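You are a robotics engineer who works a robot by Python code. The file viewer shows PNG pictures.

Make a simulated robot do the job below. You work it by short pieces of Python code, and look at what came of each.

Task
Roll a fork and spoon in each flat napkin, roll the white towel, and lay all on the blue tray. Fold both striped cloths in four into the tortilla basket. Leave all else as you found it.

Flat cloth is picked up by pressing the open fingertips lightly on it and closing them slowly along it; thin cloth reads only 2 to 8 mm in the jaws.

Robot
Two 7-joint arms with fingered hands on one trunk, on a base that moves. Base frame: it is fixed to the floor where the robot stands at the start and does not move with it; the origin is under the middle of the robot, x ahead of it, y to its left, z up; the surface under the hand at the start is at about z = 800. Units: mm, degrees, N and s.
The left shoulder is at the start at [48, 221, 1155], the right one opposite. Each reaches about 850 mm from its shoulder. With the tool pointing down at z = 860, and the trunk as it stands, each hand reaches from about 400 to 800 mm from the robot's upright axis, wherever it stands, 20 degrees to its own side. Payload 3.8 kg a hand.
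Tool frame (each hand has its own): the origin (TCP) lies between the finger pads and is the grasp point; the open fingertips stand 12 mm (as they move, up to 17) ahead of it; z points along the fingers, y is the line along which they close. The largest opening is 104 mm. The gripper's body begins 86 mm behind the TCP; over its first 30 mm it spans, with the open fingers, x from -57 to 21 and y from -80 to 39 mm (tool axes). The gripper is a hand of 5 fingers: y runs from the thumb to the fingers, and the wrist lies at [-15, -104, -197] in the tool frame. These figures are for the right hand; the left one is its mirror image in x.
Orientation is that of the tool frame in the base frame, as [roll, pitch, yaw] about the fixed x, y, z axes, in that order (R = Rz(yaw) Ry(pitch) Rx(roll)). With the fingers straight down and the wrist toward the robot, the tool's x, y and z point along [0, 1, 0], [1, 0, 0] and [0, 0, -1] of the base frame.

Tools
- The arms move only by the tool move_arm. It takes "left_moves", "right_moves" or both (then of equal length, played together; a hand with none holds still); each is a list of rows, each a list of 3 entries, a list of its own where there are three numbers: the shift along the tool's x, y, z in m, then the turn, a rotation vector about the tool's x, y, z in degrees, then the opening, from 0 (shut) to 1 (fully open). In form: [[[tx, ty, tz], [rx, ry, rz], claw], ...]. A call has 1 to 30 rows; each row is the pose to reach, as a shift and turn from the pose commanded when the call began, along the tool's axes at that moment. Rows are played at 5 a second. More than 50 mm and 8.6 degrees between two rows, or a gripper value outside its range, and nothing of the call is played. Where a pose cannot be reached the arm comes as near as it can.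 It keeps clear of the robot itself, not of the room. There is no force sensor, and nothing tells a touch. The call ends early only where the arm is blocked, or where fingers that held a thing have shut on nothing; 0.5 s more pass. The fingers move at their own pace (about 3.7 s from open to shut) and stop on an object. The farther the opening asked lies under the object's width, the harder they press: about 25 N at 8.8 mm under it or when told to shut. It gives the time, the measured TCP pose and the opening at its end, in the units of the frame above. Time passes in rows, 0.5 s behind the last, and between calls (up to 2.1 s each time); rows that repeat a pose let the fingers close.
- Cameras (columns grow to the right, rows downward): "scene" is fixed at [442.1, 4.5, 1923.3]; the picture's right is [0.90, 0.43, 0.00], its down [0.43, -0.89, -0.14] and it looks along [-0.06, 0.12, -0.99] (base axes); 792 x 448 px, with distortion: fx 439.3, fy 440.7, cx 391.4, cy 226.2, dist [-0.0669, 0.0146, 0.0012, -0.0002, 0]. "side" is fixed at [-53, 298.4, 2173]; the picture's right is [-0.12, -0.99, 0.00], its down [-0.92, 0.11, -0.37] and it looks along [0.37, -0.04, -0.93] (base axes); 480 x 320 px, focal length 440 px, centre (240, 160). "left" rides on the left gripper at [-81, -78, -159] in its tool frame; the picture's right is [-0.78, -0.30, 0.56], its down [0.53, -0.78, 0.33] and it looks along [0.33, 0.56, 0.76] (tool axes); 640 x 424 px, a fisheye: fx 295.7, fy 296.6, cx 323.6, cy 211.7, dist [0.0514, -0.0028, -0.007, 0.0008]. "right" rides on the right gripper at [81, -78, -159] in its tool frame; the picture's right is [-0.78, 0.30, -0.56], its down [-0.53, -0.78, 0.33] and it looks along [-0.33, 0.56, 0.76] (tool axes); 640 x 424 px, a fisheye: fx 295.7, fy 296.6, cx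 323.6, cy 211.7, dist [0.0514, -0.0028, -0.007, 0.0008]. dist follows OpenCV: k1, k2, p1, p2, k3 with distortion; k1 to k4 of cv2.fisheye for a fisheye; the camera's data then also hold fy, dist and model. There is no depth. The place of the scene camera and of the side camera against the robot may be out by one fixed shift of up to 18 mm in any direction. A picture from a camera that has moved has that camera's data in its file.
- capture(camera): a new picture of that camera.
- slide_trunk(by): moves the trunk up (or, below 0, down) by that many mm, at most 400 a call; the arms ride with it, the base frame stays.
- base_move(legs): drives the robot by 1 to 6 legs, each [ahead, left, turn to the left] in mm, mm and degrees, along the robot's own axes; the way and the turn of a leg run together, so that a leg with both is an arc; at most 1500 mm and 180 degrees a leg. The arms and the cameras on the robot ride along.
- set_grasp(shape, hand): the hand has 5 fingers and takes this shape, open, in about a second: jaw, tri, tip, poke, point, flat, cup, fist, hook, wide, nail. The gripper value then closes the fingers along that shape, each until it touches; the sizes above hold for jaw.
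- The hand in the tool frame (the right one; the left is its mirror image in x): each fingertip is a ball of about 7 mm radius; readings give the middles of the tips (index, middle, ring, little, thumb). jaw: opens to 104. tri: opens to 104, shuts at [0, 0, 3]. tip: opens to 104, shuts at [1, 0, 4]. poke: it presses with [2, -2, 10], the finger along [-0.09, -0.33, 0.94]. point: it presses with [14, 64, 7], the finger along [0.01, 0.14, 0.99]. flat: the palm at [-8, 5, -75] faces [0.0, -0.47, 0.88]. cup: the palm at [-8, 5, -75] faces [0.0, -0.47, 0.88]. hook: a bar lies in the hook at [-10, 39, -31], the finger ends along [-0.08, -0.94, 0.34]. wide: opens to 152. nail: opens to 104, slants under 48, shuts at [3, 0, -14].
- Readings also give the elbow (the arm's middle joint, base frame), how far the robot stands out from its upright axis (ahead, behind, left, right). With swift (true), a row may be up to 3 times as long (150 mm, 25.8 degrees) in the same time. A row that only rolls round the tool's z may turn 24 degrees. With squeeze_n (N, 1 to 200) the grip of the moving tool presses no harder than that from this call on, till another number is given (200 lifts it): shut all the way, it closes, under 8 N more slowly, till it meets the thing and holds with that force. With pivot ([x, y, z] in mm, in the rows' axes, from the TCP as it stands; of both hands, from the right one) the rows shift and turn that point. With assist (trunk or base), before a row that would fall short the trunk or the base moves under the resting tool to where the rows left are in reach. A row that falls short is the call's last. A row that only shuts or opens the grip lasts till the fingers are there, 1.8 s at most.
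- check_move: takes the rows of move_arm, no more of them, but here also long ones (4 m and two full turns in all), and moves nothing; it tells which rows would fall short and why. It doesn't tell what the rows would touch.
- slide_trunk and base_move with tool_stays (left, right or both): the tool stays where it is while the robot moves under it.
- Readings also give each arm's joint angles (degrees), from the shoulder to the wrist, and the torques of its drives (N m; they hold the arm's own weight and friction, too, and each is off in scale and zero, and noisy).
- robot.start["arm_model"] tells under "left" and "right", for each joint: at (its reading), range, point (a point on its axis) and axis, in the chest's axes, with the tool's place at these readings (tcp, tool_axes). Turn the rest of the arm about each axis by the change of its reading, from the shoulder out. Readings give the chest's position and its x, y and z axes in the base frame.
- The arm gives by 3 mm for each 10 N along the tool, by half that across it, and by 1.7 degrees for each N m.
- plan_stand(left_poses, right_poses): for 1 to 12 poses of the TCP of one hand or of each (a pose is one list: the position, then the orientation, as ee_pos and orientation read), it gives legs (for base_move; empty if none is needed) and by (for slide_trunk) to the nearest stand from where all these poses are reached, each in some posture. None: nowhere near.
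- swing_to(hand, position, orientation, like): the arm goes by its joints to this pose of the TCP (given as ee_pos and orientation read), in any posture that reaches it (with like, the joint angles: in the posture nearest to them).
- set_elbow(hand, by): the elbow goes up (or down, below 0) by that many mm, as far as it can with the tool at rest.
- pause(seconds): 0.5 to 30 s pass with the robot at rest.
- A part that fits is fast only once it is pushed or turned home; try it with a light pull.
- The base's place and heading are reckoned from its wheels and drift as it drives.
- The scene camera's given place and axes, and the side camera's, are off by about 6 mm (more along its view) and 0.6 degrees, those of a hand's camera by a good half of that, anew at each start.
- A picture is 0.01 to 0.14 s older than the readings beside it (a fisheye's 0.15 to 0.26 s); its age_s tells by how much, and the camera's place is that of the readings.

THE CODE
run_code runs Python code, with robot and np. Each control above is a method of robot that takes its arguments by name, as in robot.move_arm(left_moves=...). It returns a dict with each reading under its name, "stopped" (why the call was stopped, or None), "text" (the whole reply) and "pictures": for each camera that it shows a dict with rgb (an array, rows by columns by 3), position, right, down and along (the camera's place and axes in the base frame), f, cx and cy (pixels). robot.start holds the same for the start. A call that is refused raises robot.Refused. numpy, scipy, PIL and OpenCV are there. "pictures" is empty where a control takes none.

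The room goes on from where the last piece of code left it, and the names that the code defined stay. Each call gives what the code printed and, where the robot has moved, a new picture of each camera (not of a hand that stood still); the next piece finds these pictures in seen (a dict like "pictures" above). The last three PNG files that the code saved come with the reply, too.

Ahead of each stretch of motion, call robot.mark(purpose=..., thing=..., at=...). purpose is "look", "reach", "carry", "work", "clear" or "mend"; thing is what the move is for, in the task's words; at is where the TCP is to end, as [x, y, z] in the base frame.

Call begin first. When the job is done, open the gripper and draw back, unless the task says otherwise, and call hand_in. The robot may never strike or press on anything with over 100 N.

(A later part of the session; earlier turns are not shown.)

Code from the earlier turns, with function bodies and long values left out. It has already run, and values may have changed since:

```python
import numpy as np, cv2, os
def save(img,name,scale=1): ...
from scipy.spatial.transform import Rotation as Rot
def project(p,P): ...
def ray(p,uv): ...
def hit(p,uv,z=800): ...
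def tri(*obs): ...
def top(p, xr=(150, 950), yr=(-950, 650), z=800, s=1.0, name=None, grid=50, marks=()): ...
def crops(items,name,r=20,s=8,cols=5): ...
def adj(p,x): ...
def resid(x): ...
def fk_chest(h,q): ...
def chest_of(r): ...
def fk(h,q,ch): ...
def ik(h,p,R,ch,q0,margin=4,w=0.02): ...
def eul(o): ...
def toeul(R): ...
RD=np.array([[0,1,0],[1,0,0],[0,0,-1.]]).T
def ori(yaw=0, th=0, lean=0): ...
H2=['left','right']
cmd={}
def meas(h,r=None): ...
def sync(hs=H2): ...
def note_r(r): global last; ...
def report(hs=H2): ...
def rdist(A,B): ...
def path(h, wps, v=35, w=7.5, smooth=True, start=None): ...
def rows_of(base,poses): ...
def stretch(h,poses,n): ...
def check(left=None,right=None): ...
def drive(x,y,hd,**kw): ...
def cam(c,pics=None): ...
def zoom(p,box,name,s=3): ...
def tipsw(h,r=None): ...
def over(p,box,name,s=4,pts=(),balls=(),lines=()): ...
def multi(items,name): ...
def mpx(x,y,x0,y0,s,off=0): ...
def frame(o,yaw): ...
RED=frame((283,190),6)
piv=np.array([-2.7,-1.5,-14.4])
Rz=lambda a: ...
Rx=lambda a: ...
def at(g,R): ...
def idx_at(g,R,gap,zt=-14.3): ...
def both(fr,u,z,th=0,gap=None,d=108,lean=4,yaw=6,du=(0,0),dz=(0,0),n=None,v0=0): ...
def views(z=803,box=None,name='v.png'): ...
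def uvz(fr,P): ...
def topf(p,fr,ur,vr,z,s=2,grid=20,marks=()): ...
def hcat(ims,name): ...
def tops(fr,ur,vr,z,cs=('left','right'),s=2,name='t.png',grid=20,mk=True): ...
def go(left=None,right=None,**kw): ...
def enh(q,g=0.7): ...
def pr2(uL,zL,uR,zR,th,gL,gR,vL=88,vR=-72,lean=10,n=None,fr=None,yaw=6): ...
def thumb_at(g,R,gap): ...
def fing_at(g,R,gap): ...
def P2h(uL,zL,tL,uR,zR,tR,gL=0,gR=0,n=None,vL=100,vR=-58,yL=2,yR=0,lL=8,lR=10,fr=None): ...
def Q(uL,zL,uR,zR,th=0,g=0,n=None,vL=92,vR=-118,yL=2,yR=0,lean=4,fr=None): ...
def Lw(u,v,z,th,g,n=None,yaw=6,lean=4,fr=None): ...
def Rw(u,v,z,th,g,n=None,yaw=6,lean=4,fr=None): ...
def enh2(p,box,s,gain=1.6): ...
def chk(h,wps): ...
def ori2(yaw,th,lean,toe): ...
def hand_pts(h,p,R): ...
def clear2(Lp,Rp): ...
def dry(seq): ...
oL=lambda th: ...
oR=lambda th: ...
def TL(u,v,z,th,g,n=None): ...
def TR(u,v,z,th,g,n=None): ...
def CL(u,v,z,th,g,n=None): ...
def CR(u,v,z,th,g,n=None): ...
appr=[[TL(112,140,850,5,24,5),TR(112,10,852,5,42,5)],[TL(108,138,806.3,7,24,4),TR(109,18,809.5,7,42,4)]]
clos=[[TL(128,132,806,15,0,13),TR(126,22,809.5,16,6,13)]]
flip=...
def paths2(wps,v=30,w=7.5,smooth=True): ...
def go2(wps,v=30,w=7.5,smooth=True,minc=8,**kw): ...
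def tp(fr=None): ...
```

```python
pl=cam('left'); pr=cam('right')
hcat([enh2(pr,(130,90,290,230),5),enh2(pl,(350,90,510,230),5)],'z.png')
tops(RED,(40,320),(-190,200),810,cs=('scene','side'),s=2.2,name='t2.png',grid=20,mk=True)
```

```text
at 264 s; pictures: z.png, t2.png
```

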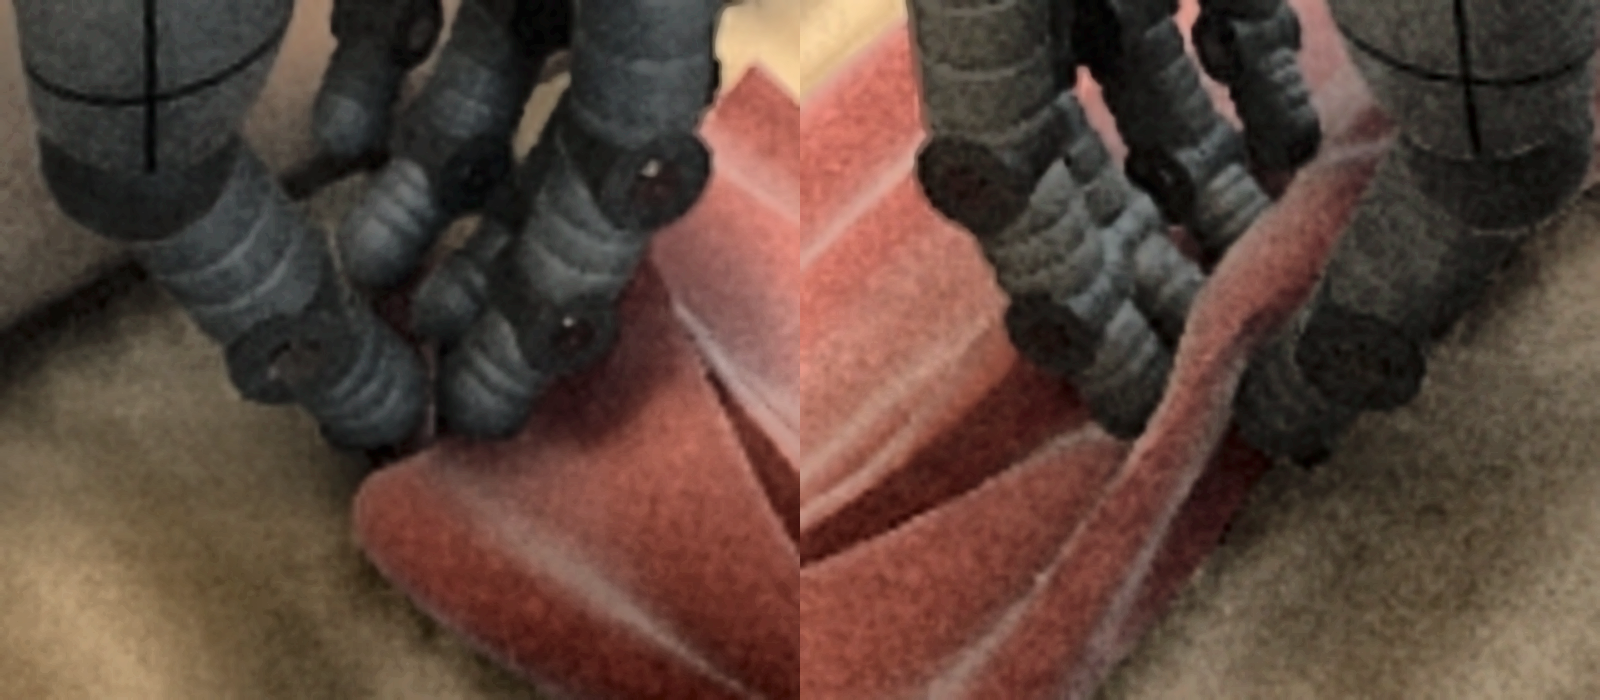

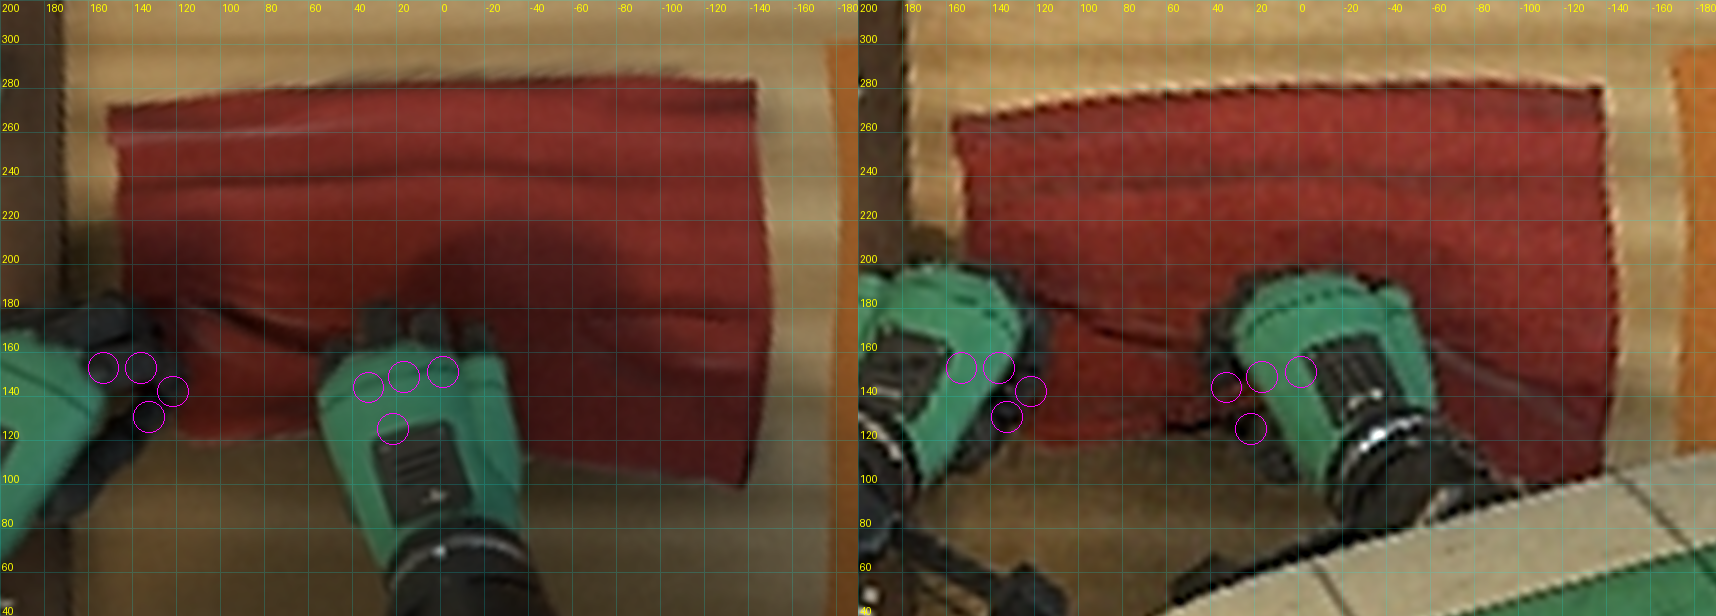

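```python
robot.mark(purpose='work',thing='red napkin',at=list(RED(150,24,840)))
try:
    go2([[TL(130,132,806.5,14,0,3),TR(127,22,809.5,12,0,3)],[CL(146,130,842,2,0,5),CR(148,24,840,0,0,5)]],squeeze_n=10); tp()
except Exception as e: print('EXC',e)
views()
pl=cam('left'); pr=cam('right')
hcat([enh2(pr,(110,70,330,290),3.6),enh2(pl,(330,50,550,270),3.6)],'z.png')
```

```text
left t 265.7 pos [415.3 334.9 842.3] err [0.7 0.4 0.3] rot err [-0.   0.2  0.1] gap 3.8 
   q [7.9, 55.9, -44.7, 116.5, 31.3, -39.0, 37.8] elb [71.1, 613.9, 1114.0] 
   tq [7.56, 5.7, 5.35, 4.44, -0.08, 0.68, -0.09] 
   tips [[-6.5, 8.2, 4.0], [11.9, 7.6, 1.7], [26.6, 3.7, 0.7], [43.1, 6.6, -11.8], [1.0, -2.8, 1.3]]
right t 265.7 pos [429.  228.8 840.6] err [ 1.3 -0.5  0.6] rot err [-0.3 -0.3 -0.1] gap 6.1 
   q [6.6, 18.5, -46.3, 108.7, 2.7, -62.1, 41.1] elb [157.0, -125.9, 1011.0] 
   tq [4.74, -3.86, 2.39, 4.43, -0.44, 0.27, 0.03] 
   tips [[6.1, 9.6, 3.2], [-9.9, 9.5, 2.9], [-28.1, 7.5, 0.5], [-43.4, 8.8, -12.2], [-0.7, -3.8, 0.4]]
left [[152.0, 120.6, 840.2], [157.8, 138.2, 838.1], [159.1, 153.1, 835.6], [144.4, 131.8, 840.7]]
right [[156.8, 32.2, 838.7], [160.8, 17.0, 835.8], [163.6, -1.3, 834.5], [145.7, 21.8, 840.1]]
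at 266 s; pictures: scene, right, left, side, v.png, z.png
```

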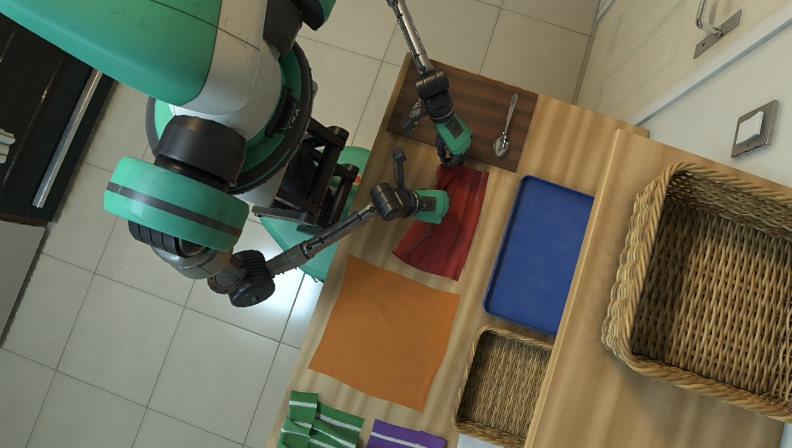

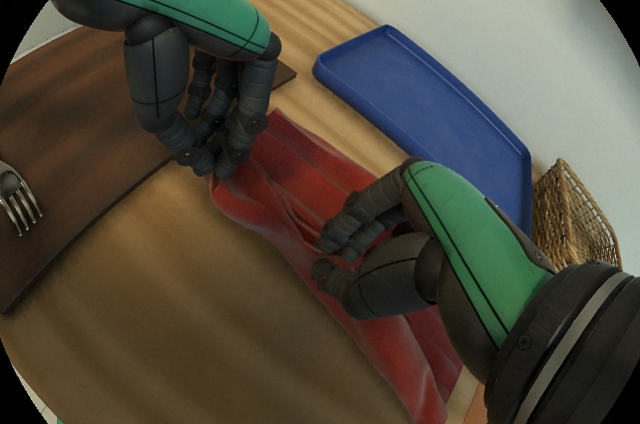

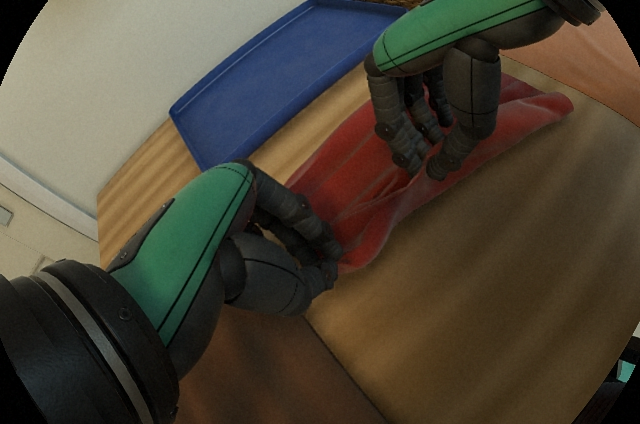

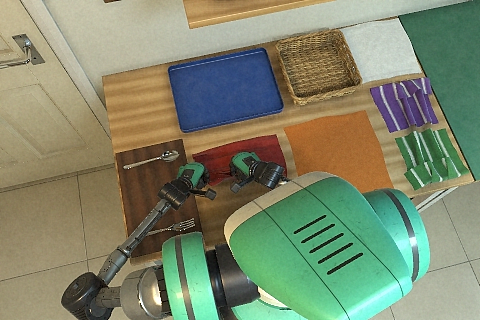

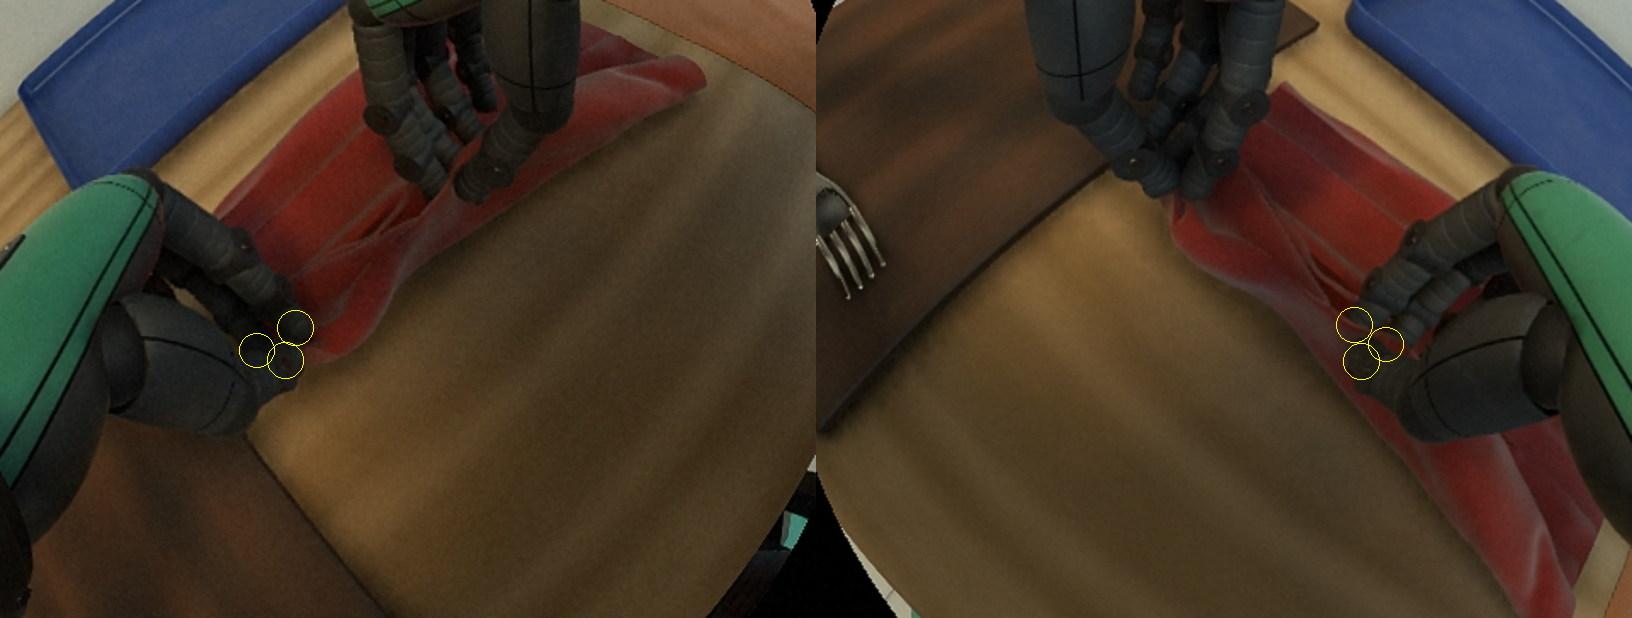

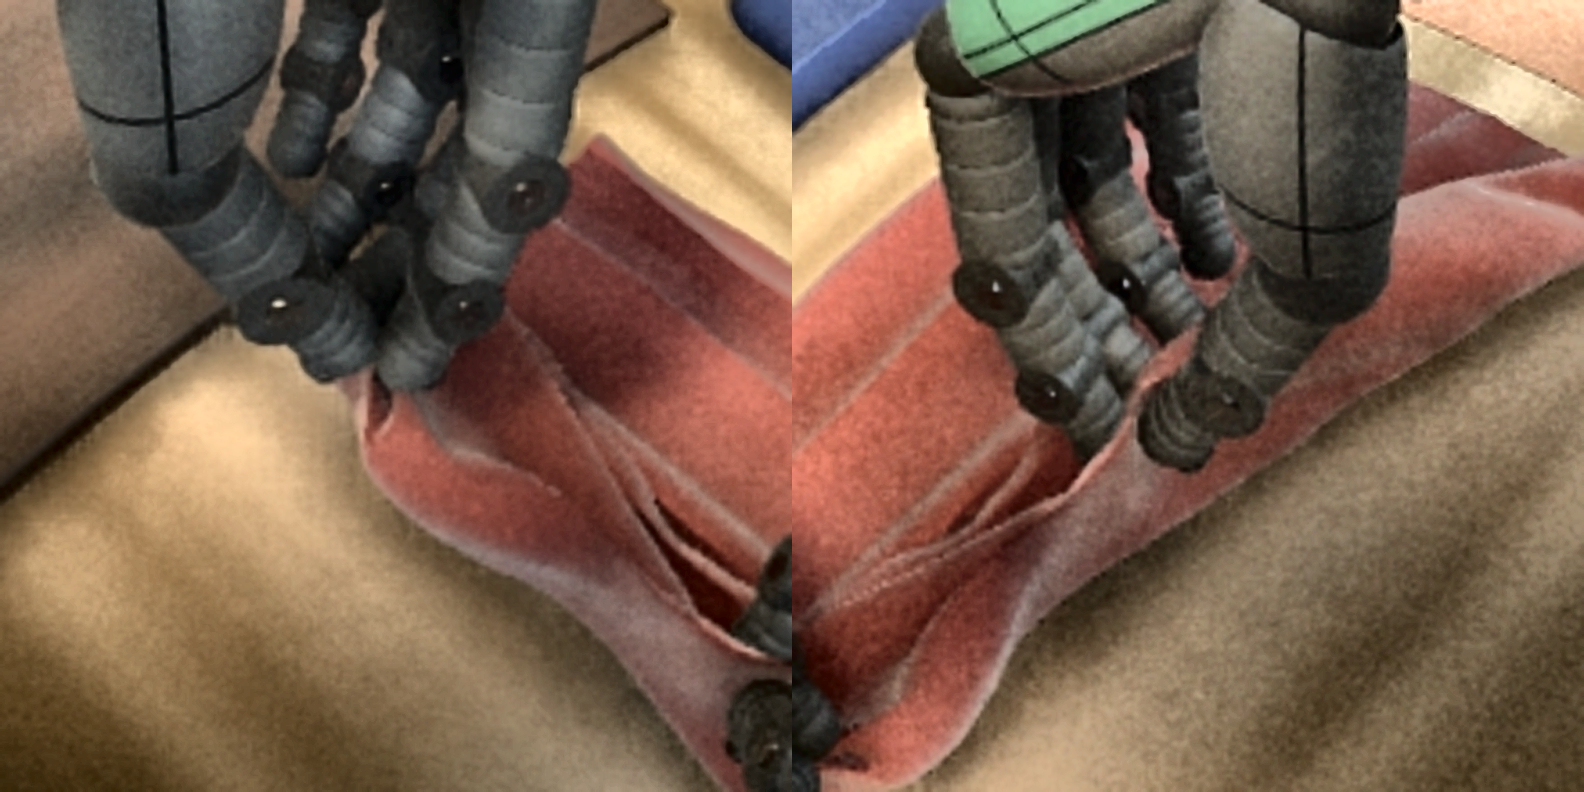

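```python
robot.mark(purpose='mend',thing='red napkin',at=list(RED(160,20,862)))
try:
    go2([[CL(158,130,822,0,0,3),CR(162,24,826,0,0,3)],[CL(158,130,821,0,0,3),CR(162,24,828,0,20,3)],[CL(158,130,821,0,0,3),CR(160,14,866,0,30,3)]],squeeze_n=10)
    r=robot.set_grasp(shape='nail',hand='right'); note_r(r); sync(['right']); cmd['right'][2]=104.
except Exception as e: print('EXC',e)
views()
tops(RED,(60,320),(-190,200),812,cs=('left','right'),s=2.2,name='t2.png',grid=20,mk=False)
tops(RED,(60,320),(-190,200),812,cs=('scene','side'),s=2.2,name='t.png',grid=20,mk=False)
```

```text
left t 268.5 pos [427.7 336.1 822.4] err [1.2 0.3 1.4] rot err [ 0.1 -0.2  0. ] gap 2.7 
   q [11.0, 52.7, -46.9, 110.5, 34.9, -38.4, 33.9] elb [83.0, 603.9, 1103.9] 
   tq [8.22, 5.31, 5.33, 4.41, -0.18, 0.64, -0.03] 
   tips [[-7.2, 6.9, 4.7], [11.6, 7.8, 3.0], [27.4, 3.5, 0.9], [43.0, 4.8, -12.7], [1.0, -2.8, 1.3]]
right t 268.5 pos [440.8 220.1 866.4] err [ 0.1 -0.5  0.4] rot err [-0.3 -0.5 -0.1] gap 28.9 
   q [8.3, 19.4, -44.3, 111.8, 5.9, -65.6, 39.5] elb [166.0, -130.1, 1014.1] 
   tq [5.08, -3.47, 3.14, 4.16, -0.37, 0.23, -0.01] 
   tips [[5.7, 22.1, 3.6], [-10.5, 22.7, 3.6], [-27.8, 22.8, 0.0], [-41.8, 24.4, -12.1], [0.4, -22.8, 3.5]]
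at 271 s; pictures: scene, right, left, side, v.png, t2.png, t.png
```

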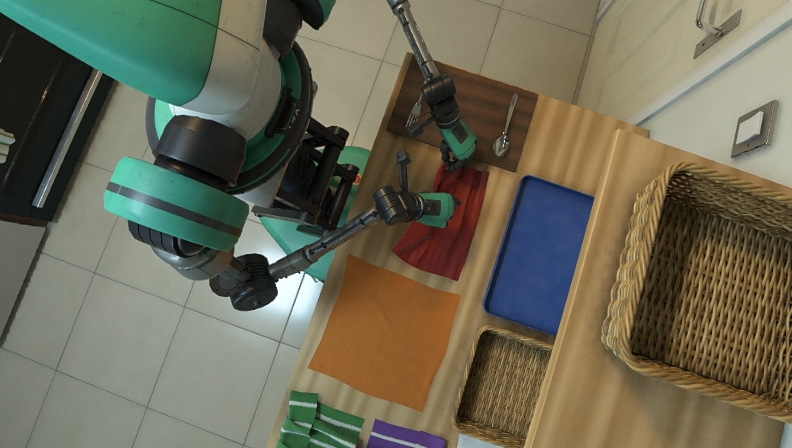

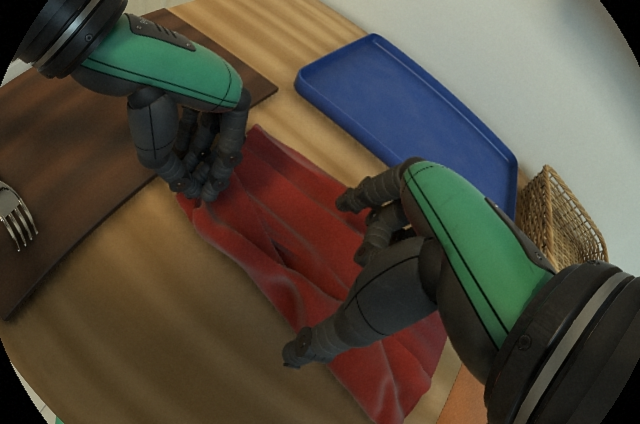

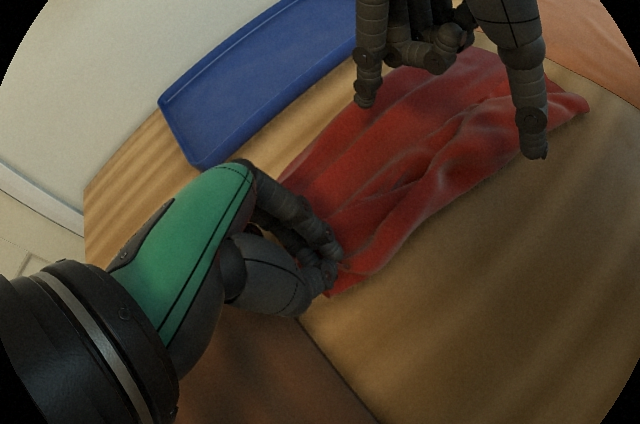

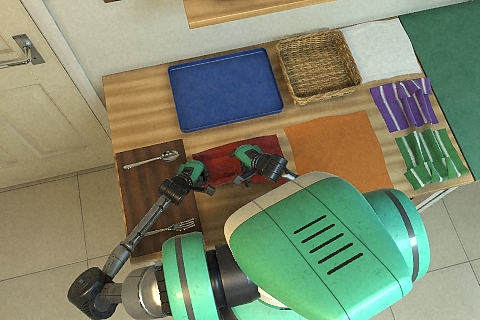

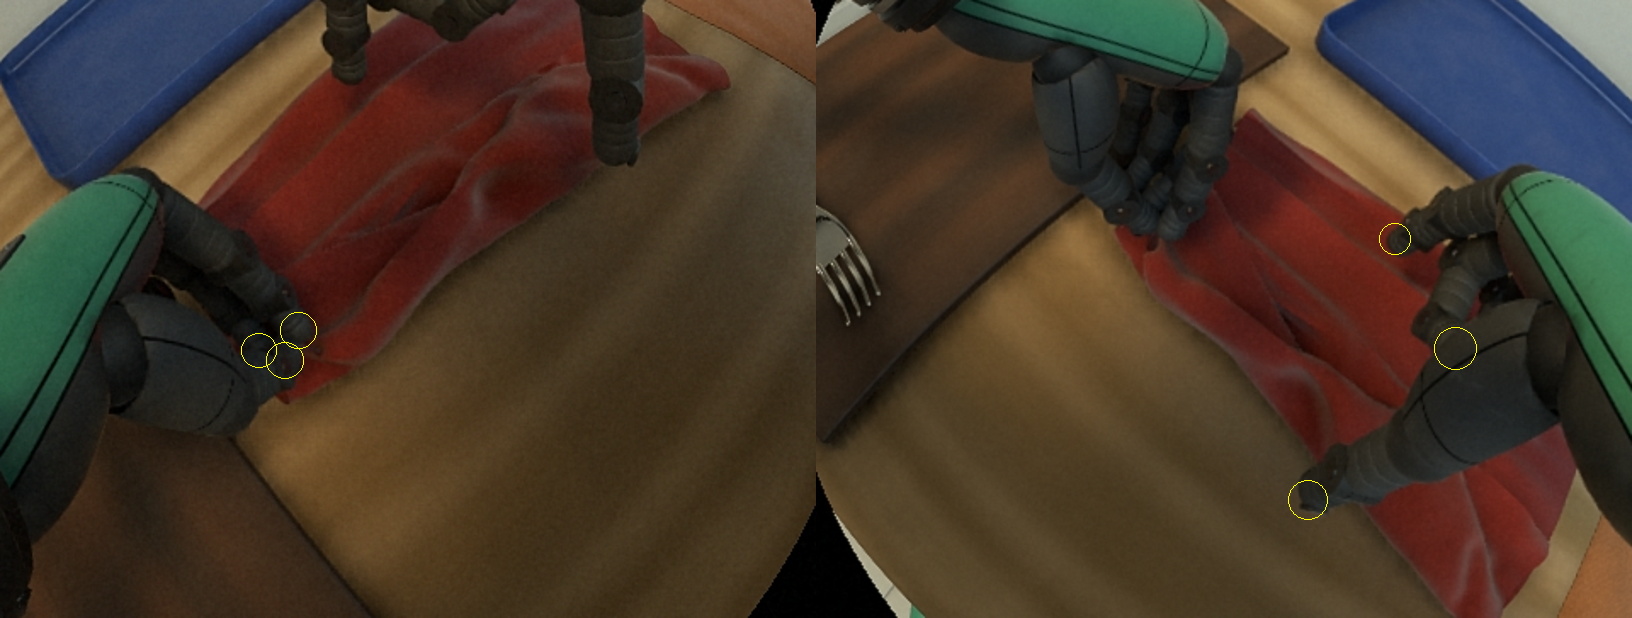

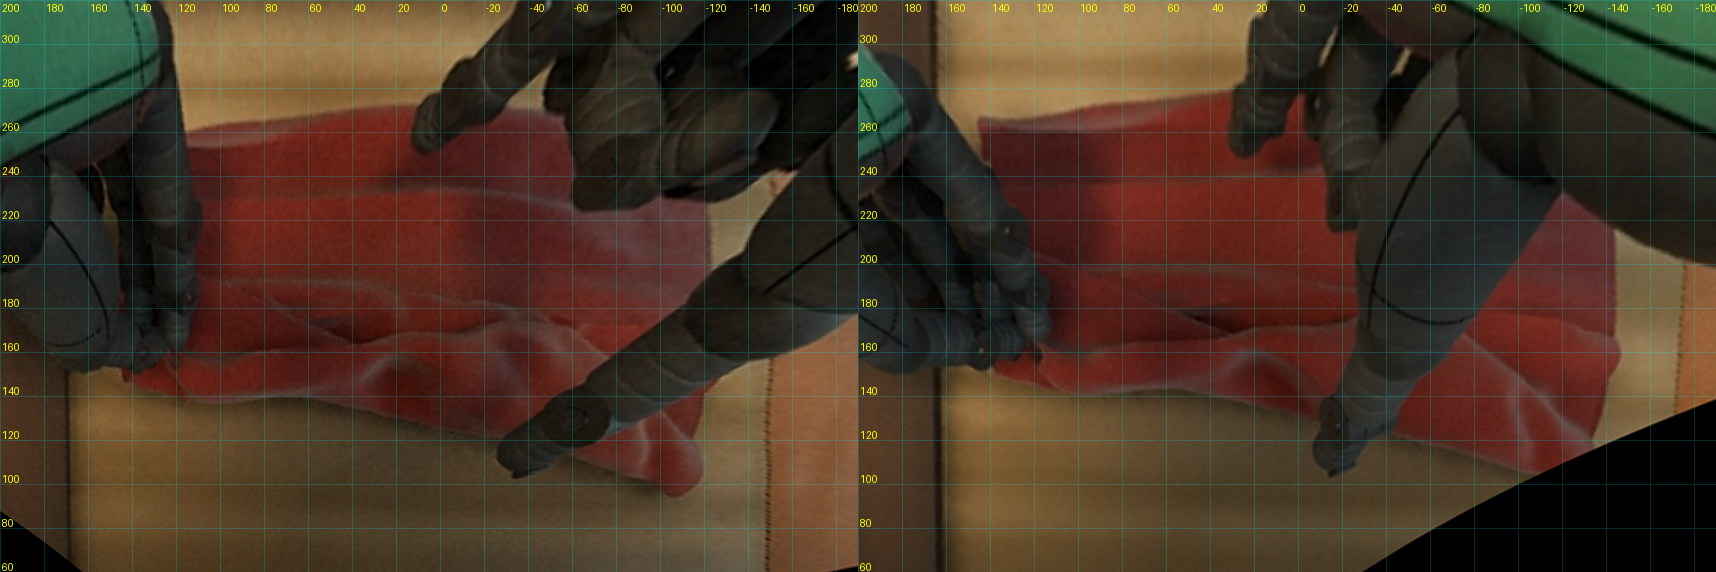

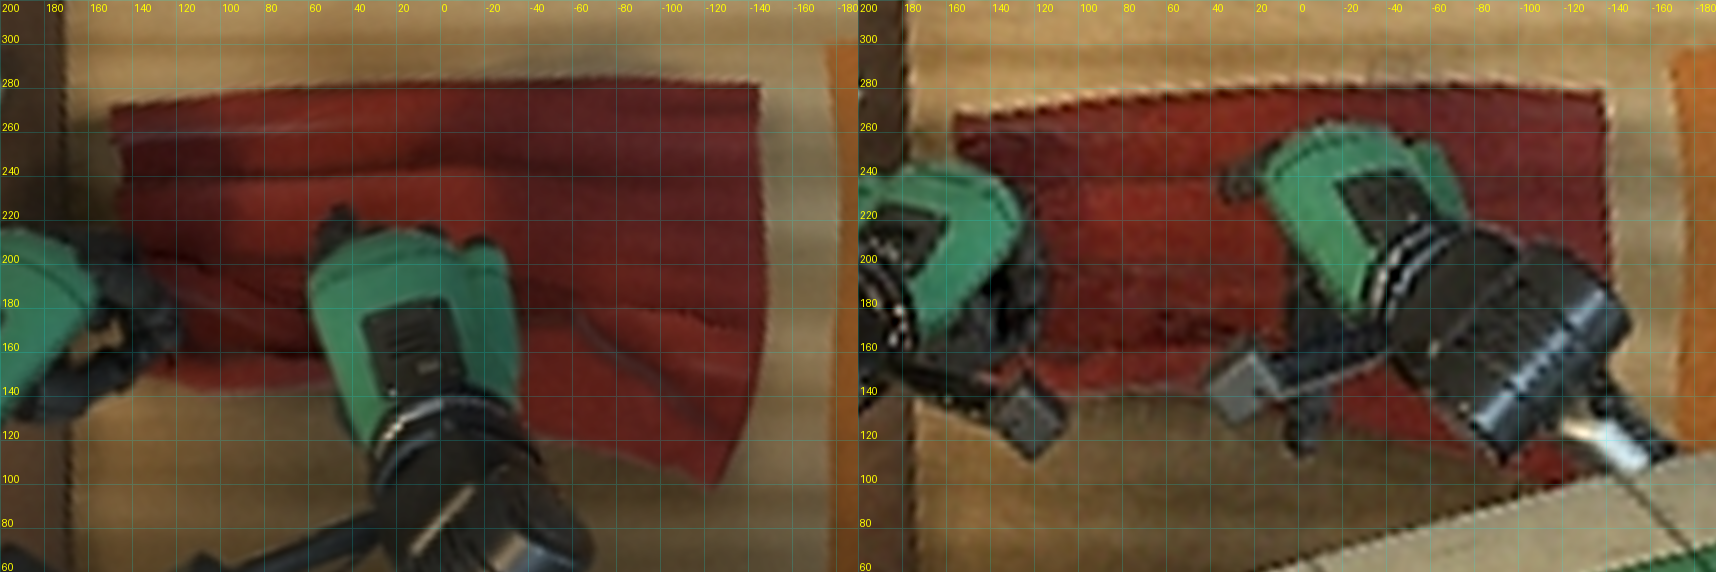

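```python
print(piv)
pivR=np.array([3.,0,-14.6])
oN=lambda th,toe=6: ori2(6,th,-10,toe)
def NR(u,v,z,th,g,n=None,toe=6):
    R=oN(th,toe); return (RED(u,v,z)-R@pivR,R,g,n)
hold=lambda h,n=None: (cmd[h][0].copy(),cmd[h][1].copy(),cmd[h][2],n)
seq=[[hold('left',11),NR(150,10,846,3.5,46,11)],[hold('left',4),NR(148,10,809.5,3.5,44,4)]]
dry(seq+[[CL(160,130,846,0,0),NR(158,10,835,0,0)],[CL(195,130,856,-25,0),NR(185,10,842,-28,0)],[CL(226,130,830,-48,0),NR(205,10,830,-55,0)]])
robot.mark(purpose='reach',thing='red napkin',at=list(seq[-1][1][0]))
try:
    go2(seq,squeeze_n=20); tp()
except Exception as e: print('EXC',e)
pl=cam('left'); pr=cam('right')
hcat([enh2(pr,(200,140,420,360),3.6),enh2(pl,(330,50,550,270),3.6)],'z.png')
```

```text
[ -2.7  -1.5 -14.4]
clear [18, 27, 23, 24, 21]
every row is in reach
left t 276.8 pos [427.4 336.1 822.3] err [0.9 0.3 1.3] rot err [ 0.1 -0.2  0. ] gap 0.0 
   q [11.0, 52.7, -46.8, 110.6, 34.9, -38.4, 33.9] elb [82.9, 605.2, 1103.1] 
   tq [8.37, 5.87, 5.7, 4.95, -0.15, 0.56, 0.02] 
   tips [[-6.6, 2.3, 3.2], [11.2, 7.7, 2.9], [27.3, 1.6, 0.8], [42.5, 3.7, -11.7], [1.4, 3.6, -0.4]]
right t 276.8 pos [428.9 215.4 795.5] err [-1.2  0.3  0.9] rot err [0.1 0.3 0.1] gap 43.7 
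   q [1.3, 16.5, -46.4, 103.1, -12.3, -56.1, 52.1] elb [129.9, -118.8, 1005.0] 
   tq [2.61, -2.54, 0.97, 3.58, -0.37, -0.1, -0.02] 
   tips [[0.6, 28.9, -14.1], [-8.6, -4.7, -47.6], [-24.3, -7.6, -55.4], [-35.9, -7.8, -62.3], [1.4, -30.2, -14.7]]
left [[158.6, 122.7, 820.8], [169.6, 137.1, 816.8], [169.4, 154.4, 815.0], [162.8, 130.3, 822.4]]
right [[175.8, 11.2, 811.1], [142.3, -7.3, 840.6], [140.9, -24.3, 845.4], [117.1, 5.6, 808.5]]
at 277 s; pictures: scene, right, side, z.png
```

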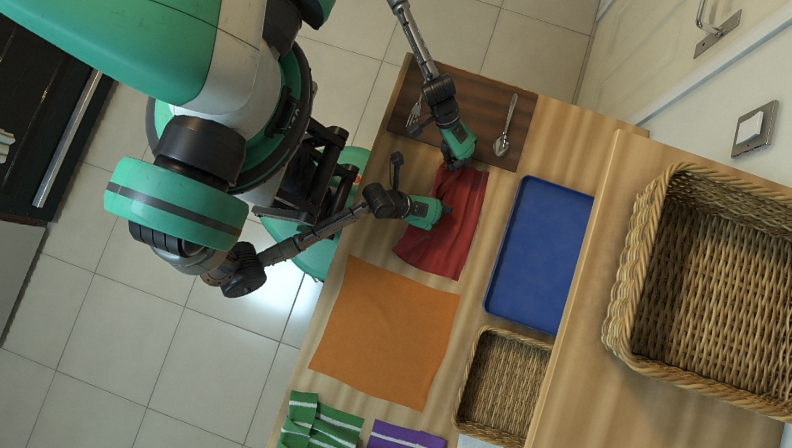

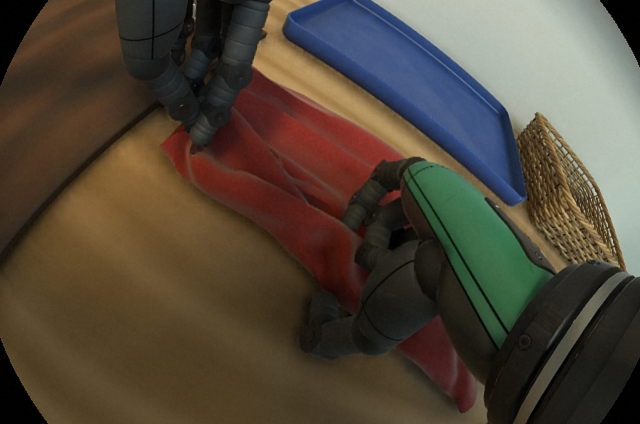

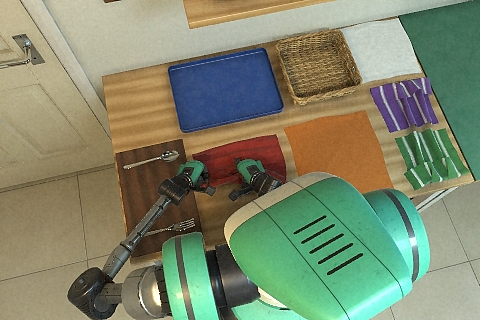

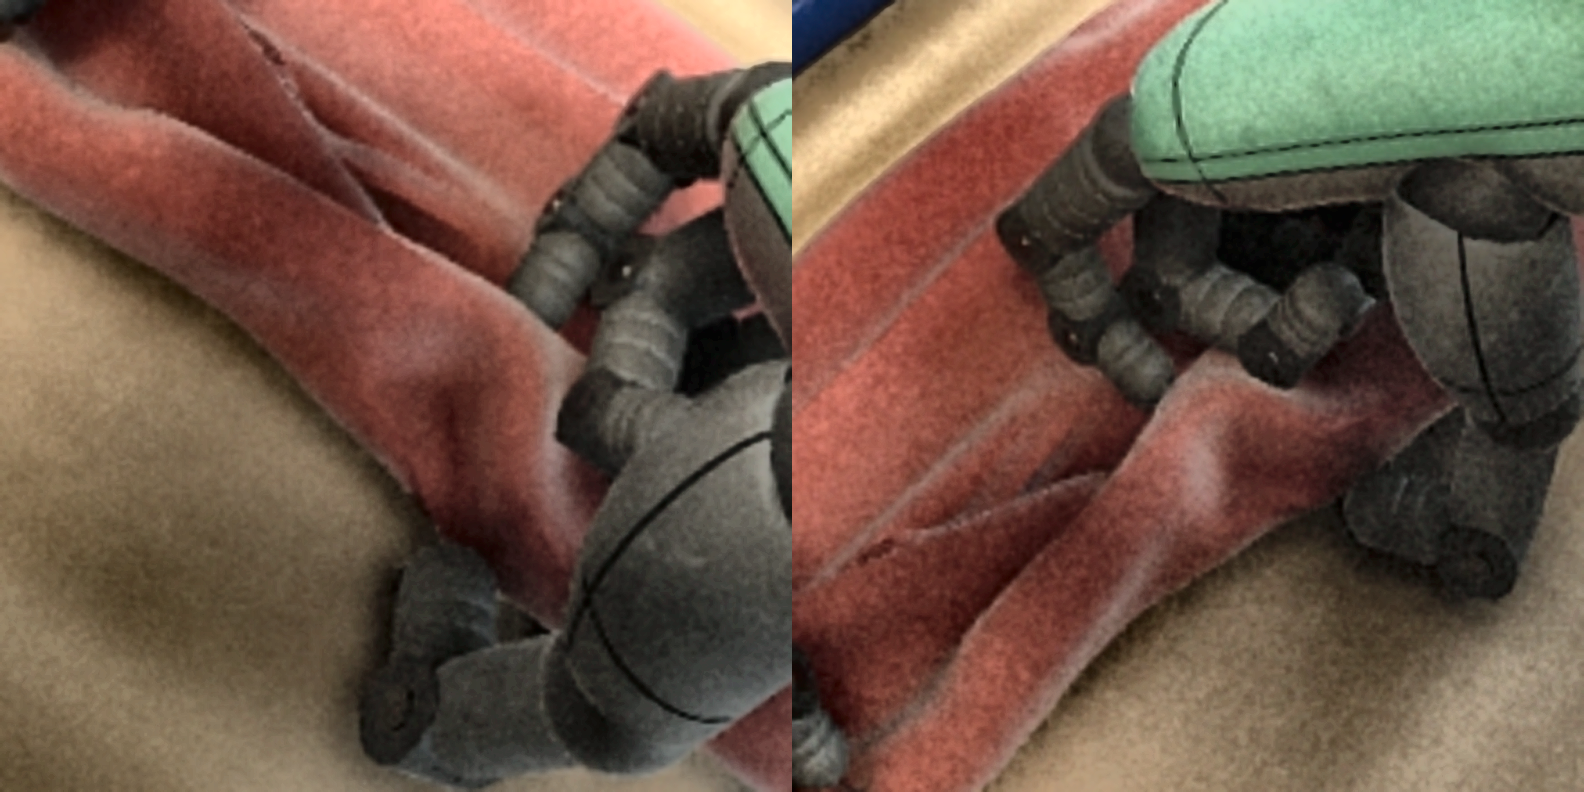

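```python
robot.mark(purpose='work',thing='red napkin',at=list(NR(155,10,809.5,3.5,0)[0]))
try:
    go(right=path('right',[NR(155,10,809.3,4,0,14),NR(155,10,809.3,4,0,5)]),squeeze_n=6); tp()
except Exception as e: print('EXC',e)
pl=cam('left'); pr=cam('right')
hcat([enh2(pr,(200,140,420,360),3.6),enh2(pl,(330,50,550,270),3.6)],'z.png')
```

```text
right t 280.9 pos [436.2 215.7 795.1] err [-1.  -0.1  0.7] rot err [0.2 0.5 0.1] gap 8.4 
   q [2.1, 16.3, -46.2, 102.2, -11.9, -55.4, 52.0] elb [133.9, -117.0, 1005.1] 
   tq [3.52, -2.85, 1.26, 4.07, -0.52, 0.12, 0.01] 
   tips [[4.3, 10.6, -14.9], [-8.9, -2.7, -54.1], [-24.3, -5.7, -61.0], [-37.2, -7.4, -67.2], [2.4, -10.4, -16.4]]
left [[158.9, 122.7, 820.9], [169.9, 137.2, 816.9], [169.7, 154.4, 815.1], [163.1, 130.4, 822.5]]
right [[164.4, 12.2, 811.1], [151.1, -9.1, 846.6], [149.6, -25.7, 850.5], [143.8, 7.9, 811.0]]
at 281 s; pictures: scene, right, side, z.png
```

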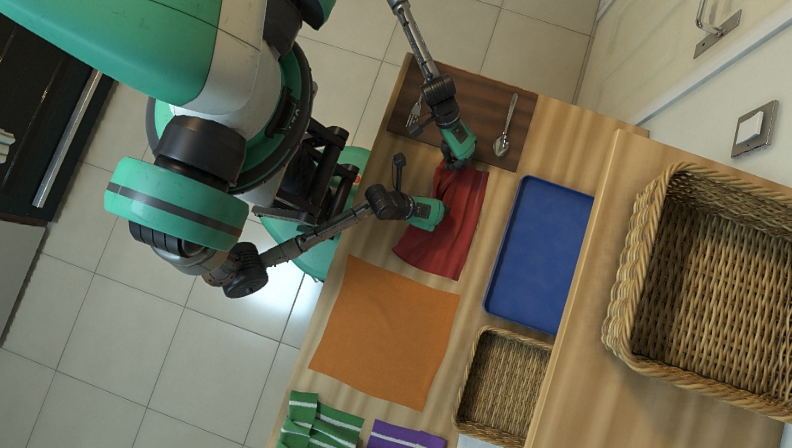

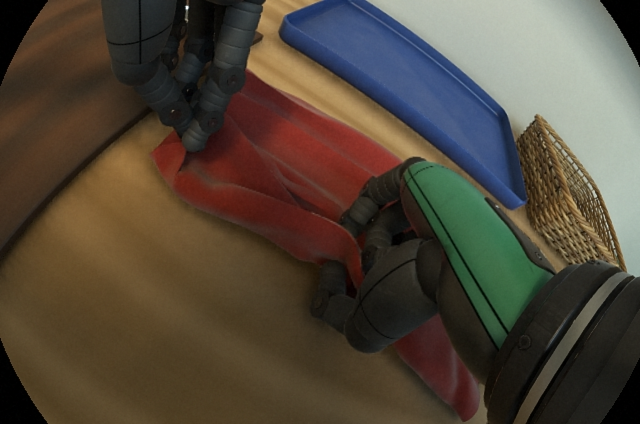

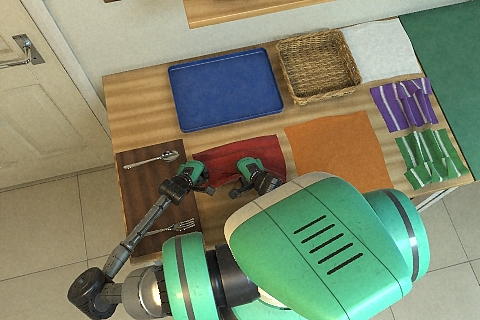

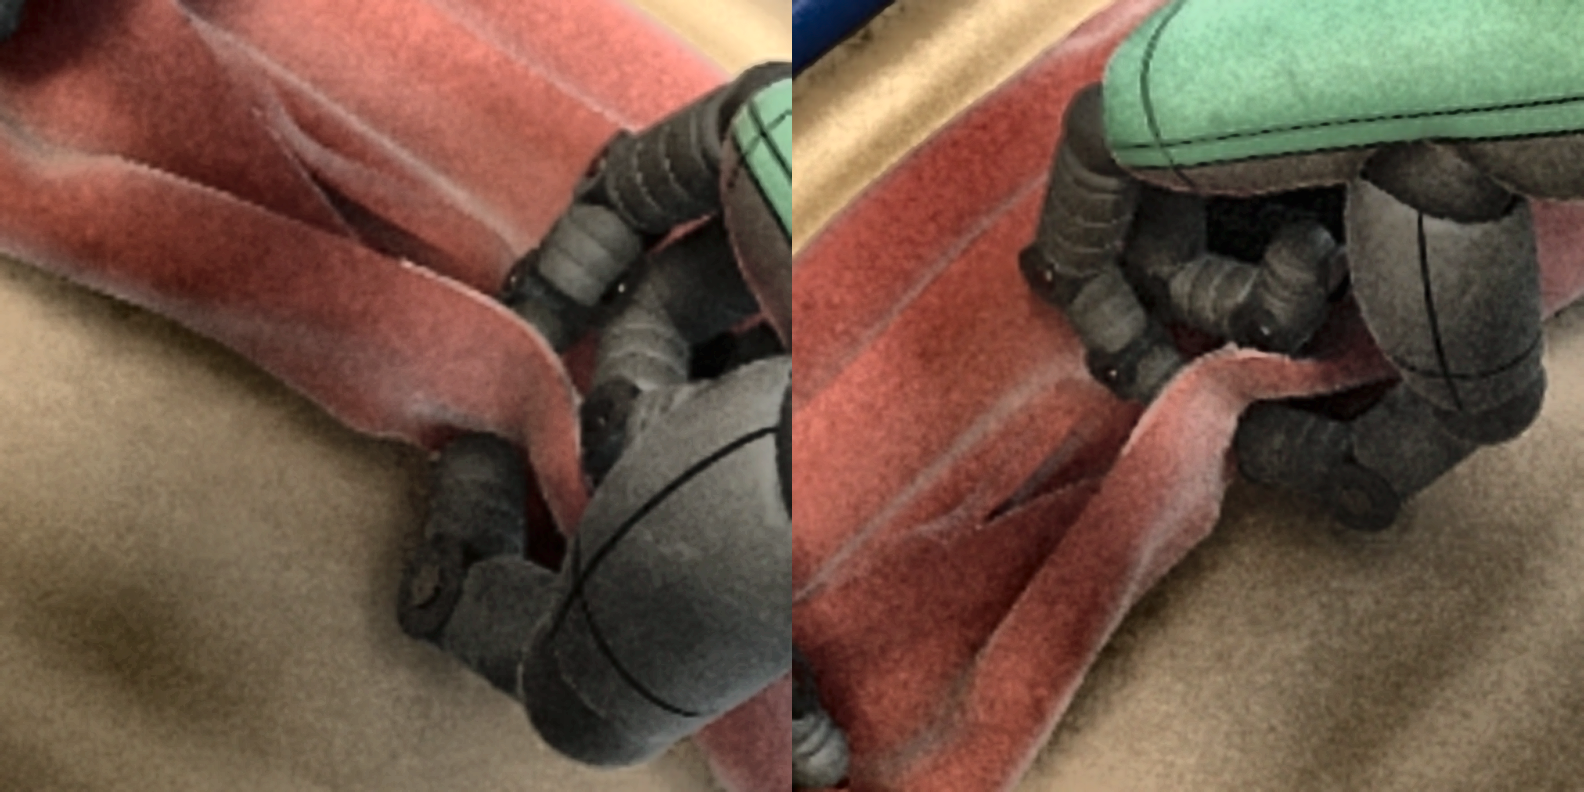

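```python
p0=cam('left'); s0=cam('scene')
robot.mark(purpose='work',thing='red napkin',at=list(NR(162,10,838,0,0)[0]))
try:
    go2([[CL(162,130,845,0,0,5),NR(162,10,838,0,0,5)]],squeeze_n=8); tp()
except Exception as e: print('EXC',e)
pl=cam('left'); pr=cam('right')
enh2(pl,(280,30,640,330),4).save('z.png'); enh2(pr,(120,100,500,424),3.4).save('z2.png')
```

```text
left t 282.4 pos [431.3 336.9 846. ] err [0.8 0.7 1. ] rot err [ 0.1 -0.2  0. ] gap 0.0 
   q [12.2, 54.4, -45.6, 113.8, 36.8, -41.3, 34.6] elb [86.1, 610.8, 1111.1] 
   tq [8.79, 4.97, 5.38, 4.3, -0.1, 0.71, -0.06] 
   tips [[-5.5, 3.3, 3.1], [11.4, 8.0, 4.3], [27.3, 0.8, 1.2], [43.4, 3.4, -11.6], [3.0, 2.2, -0.3]]
right t 282.4 pos [442.8 216.  823.2] err [-0.4 -0.5  0.1] rot err [ 0.1  0.3 -0. ] gap 2.7 
   q [5.0, 15.7, -44.7, 105.4, -5.0, -63.4, 48.0] elb [147.9, -112.9, 1006.0] 
   tq [4.81, -4.4, 1.74, 4.32, -0.48, 0.31, 0.01] 
   tips [[3.9, 7.1, -14.8], [-8.8, -2.3, -56.6], [-24.7, -4.5, -63.1], [-36.0, -6.0, -68.8], [3.2, -7.2, -16.0]]
left [[163.9, 123.7, 844.3], [173.8, 137.3, 839.1], [172.6, 155.0, 838.3], [165.9, 132.6, 845.6]]
right [[168.7, 11.1, 838.4], [161.6, -9.6, 877.4], [161.1, -26.6, 881.0], [154.5, 8.7, 839.6]]
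at 282 s; pictures: scene, right, left, side, z.png, z2.png
```

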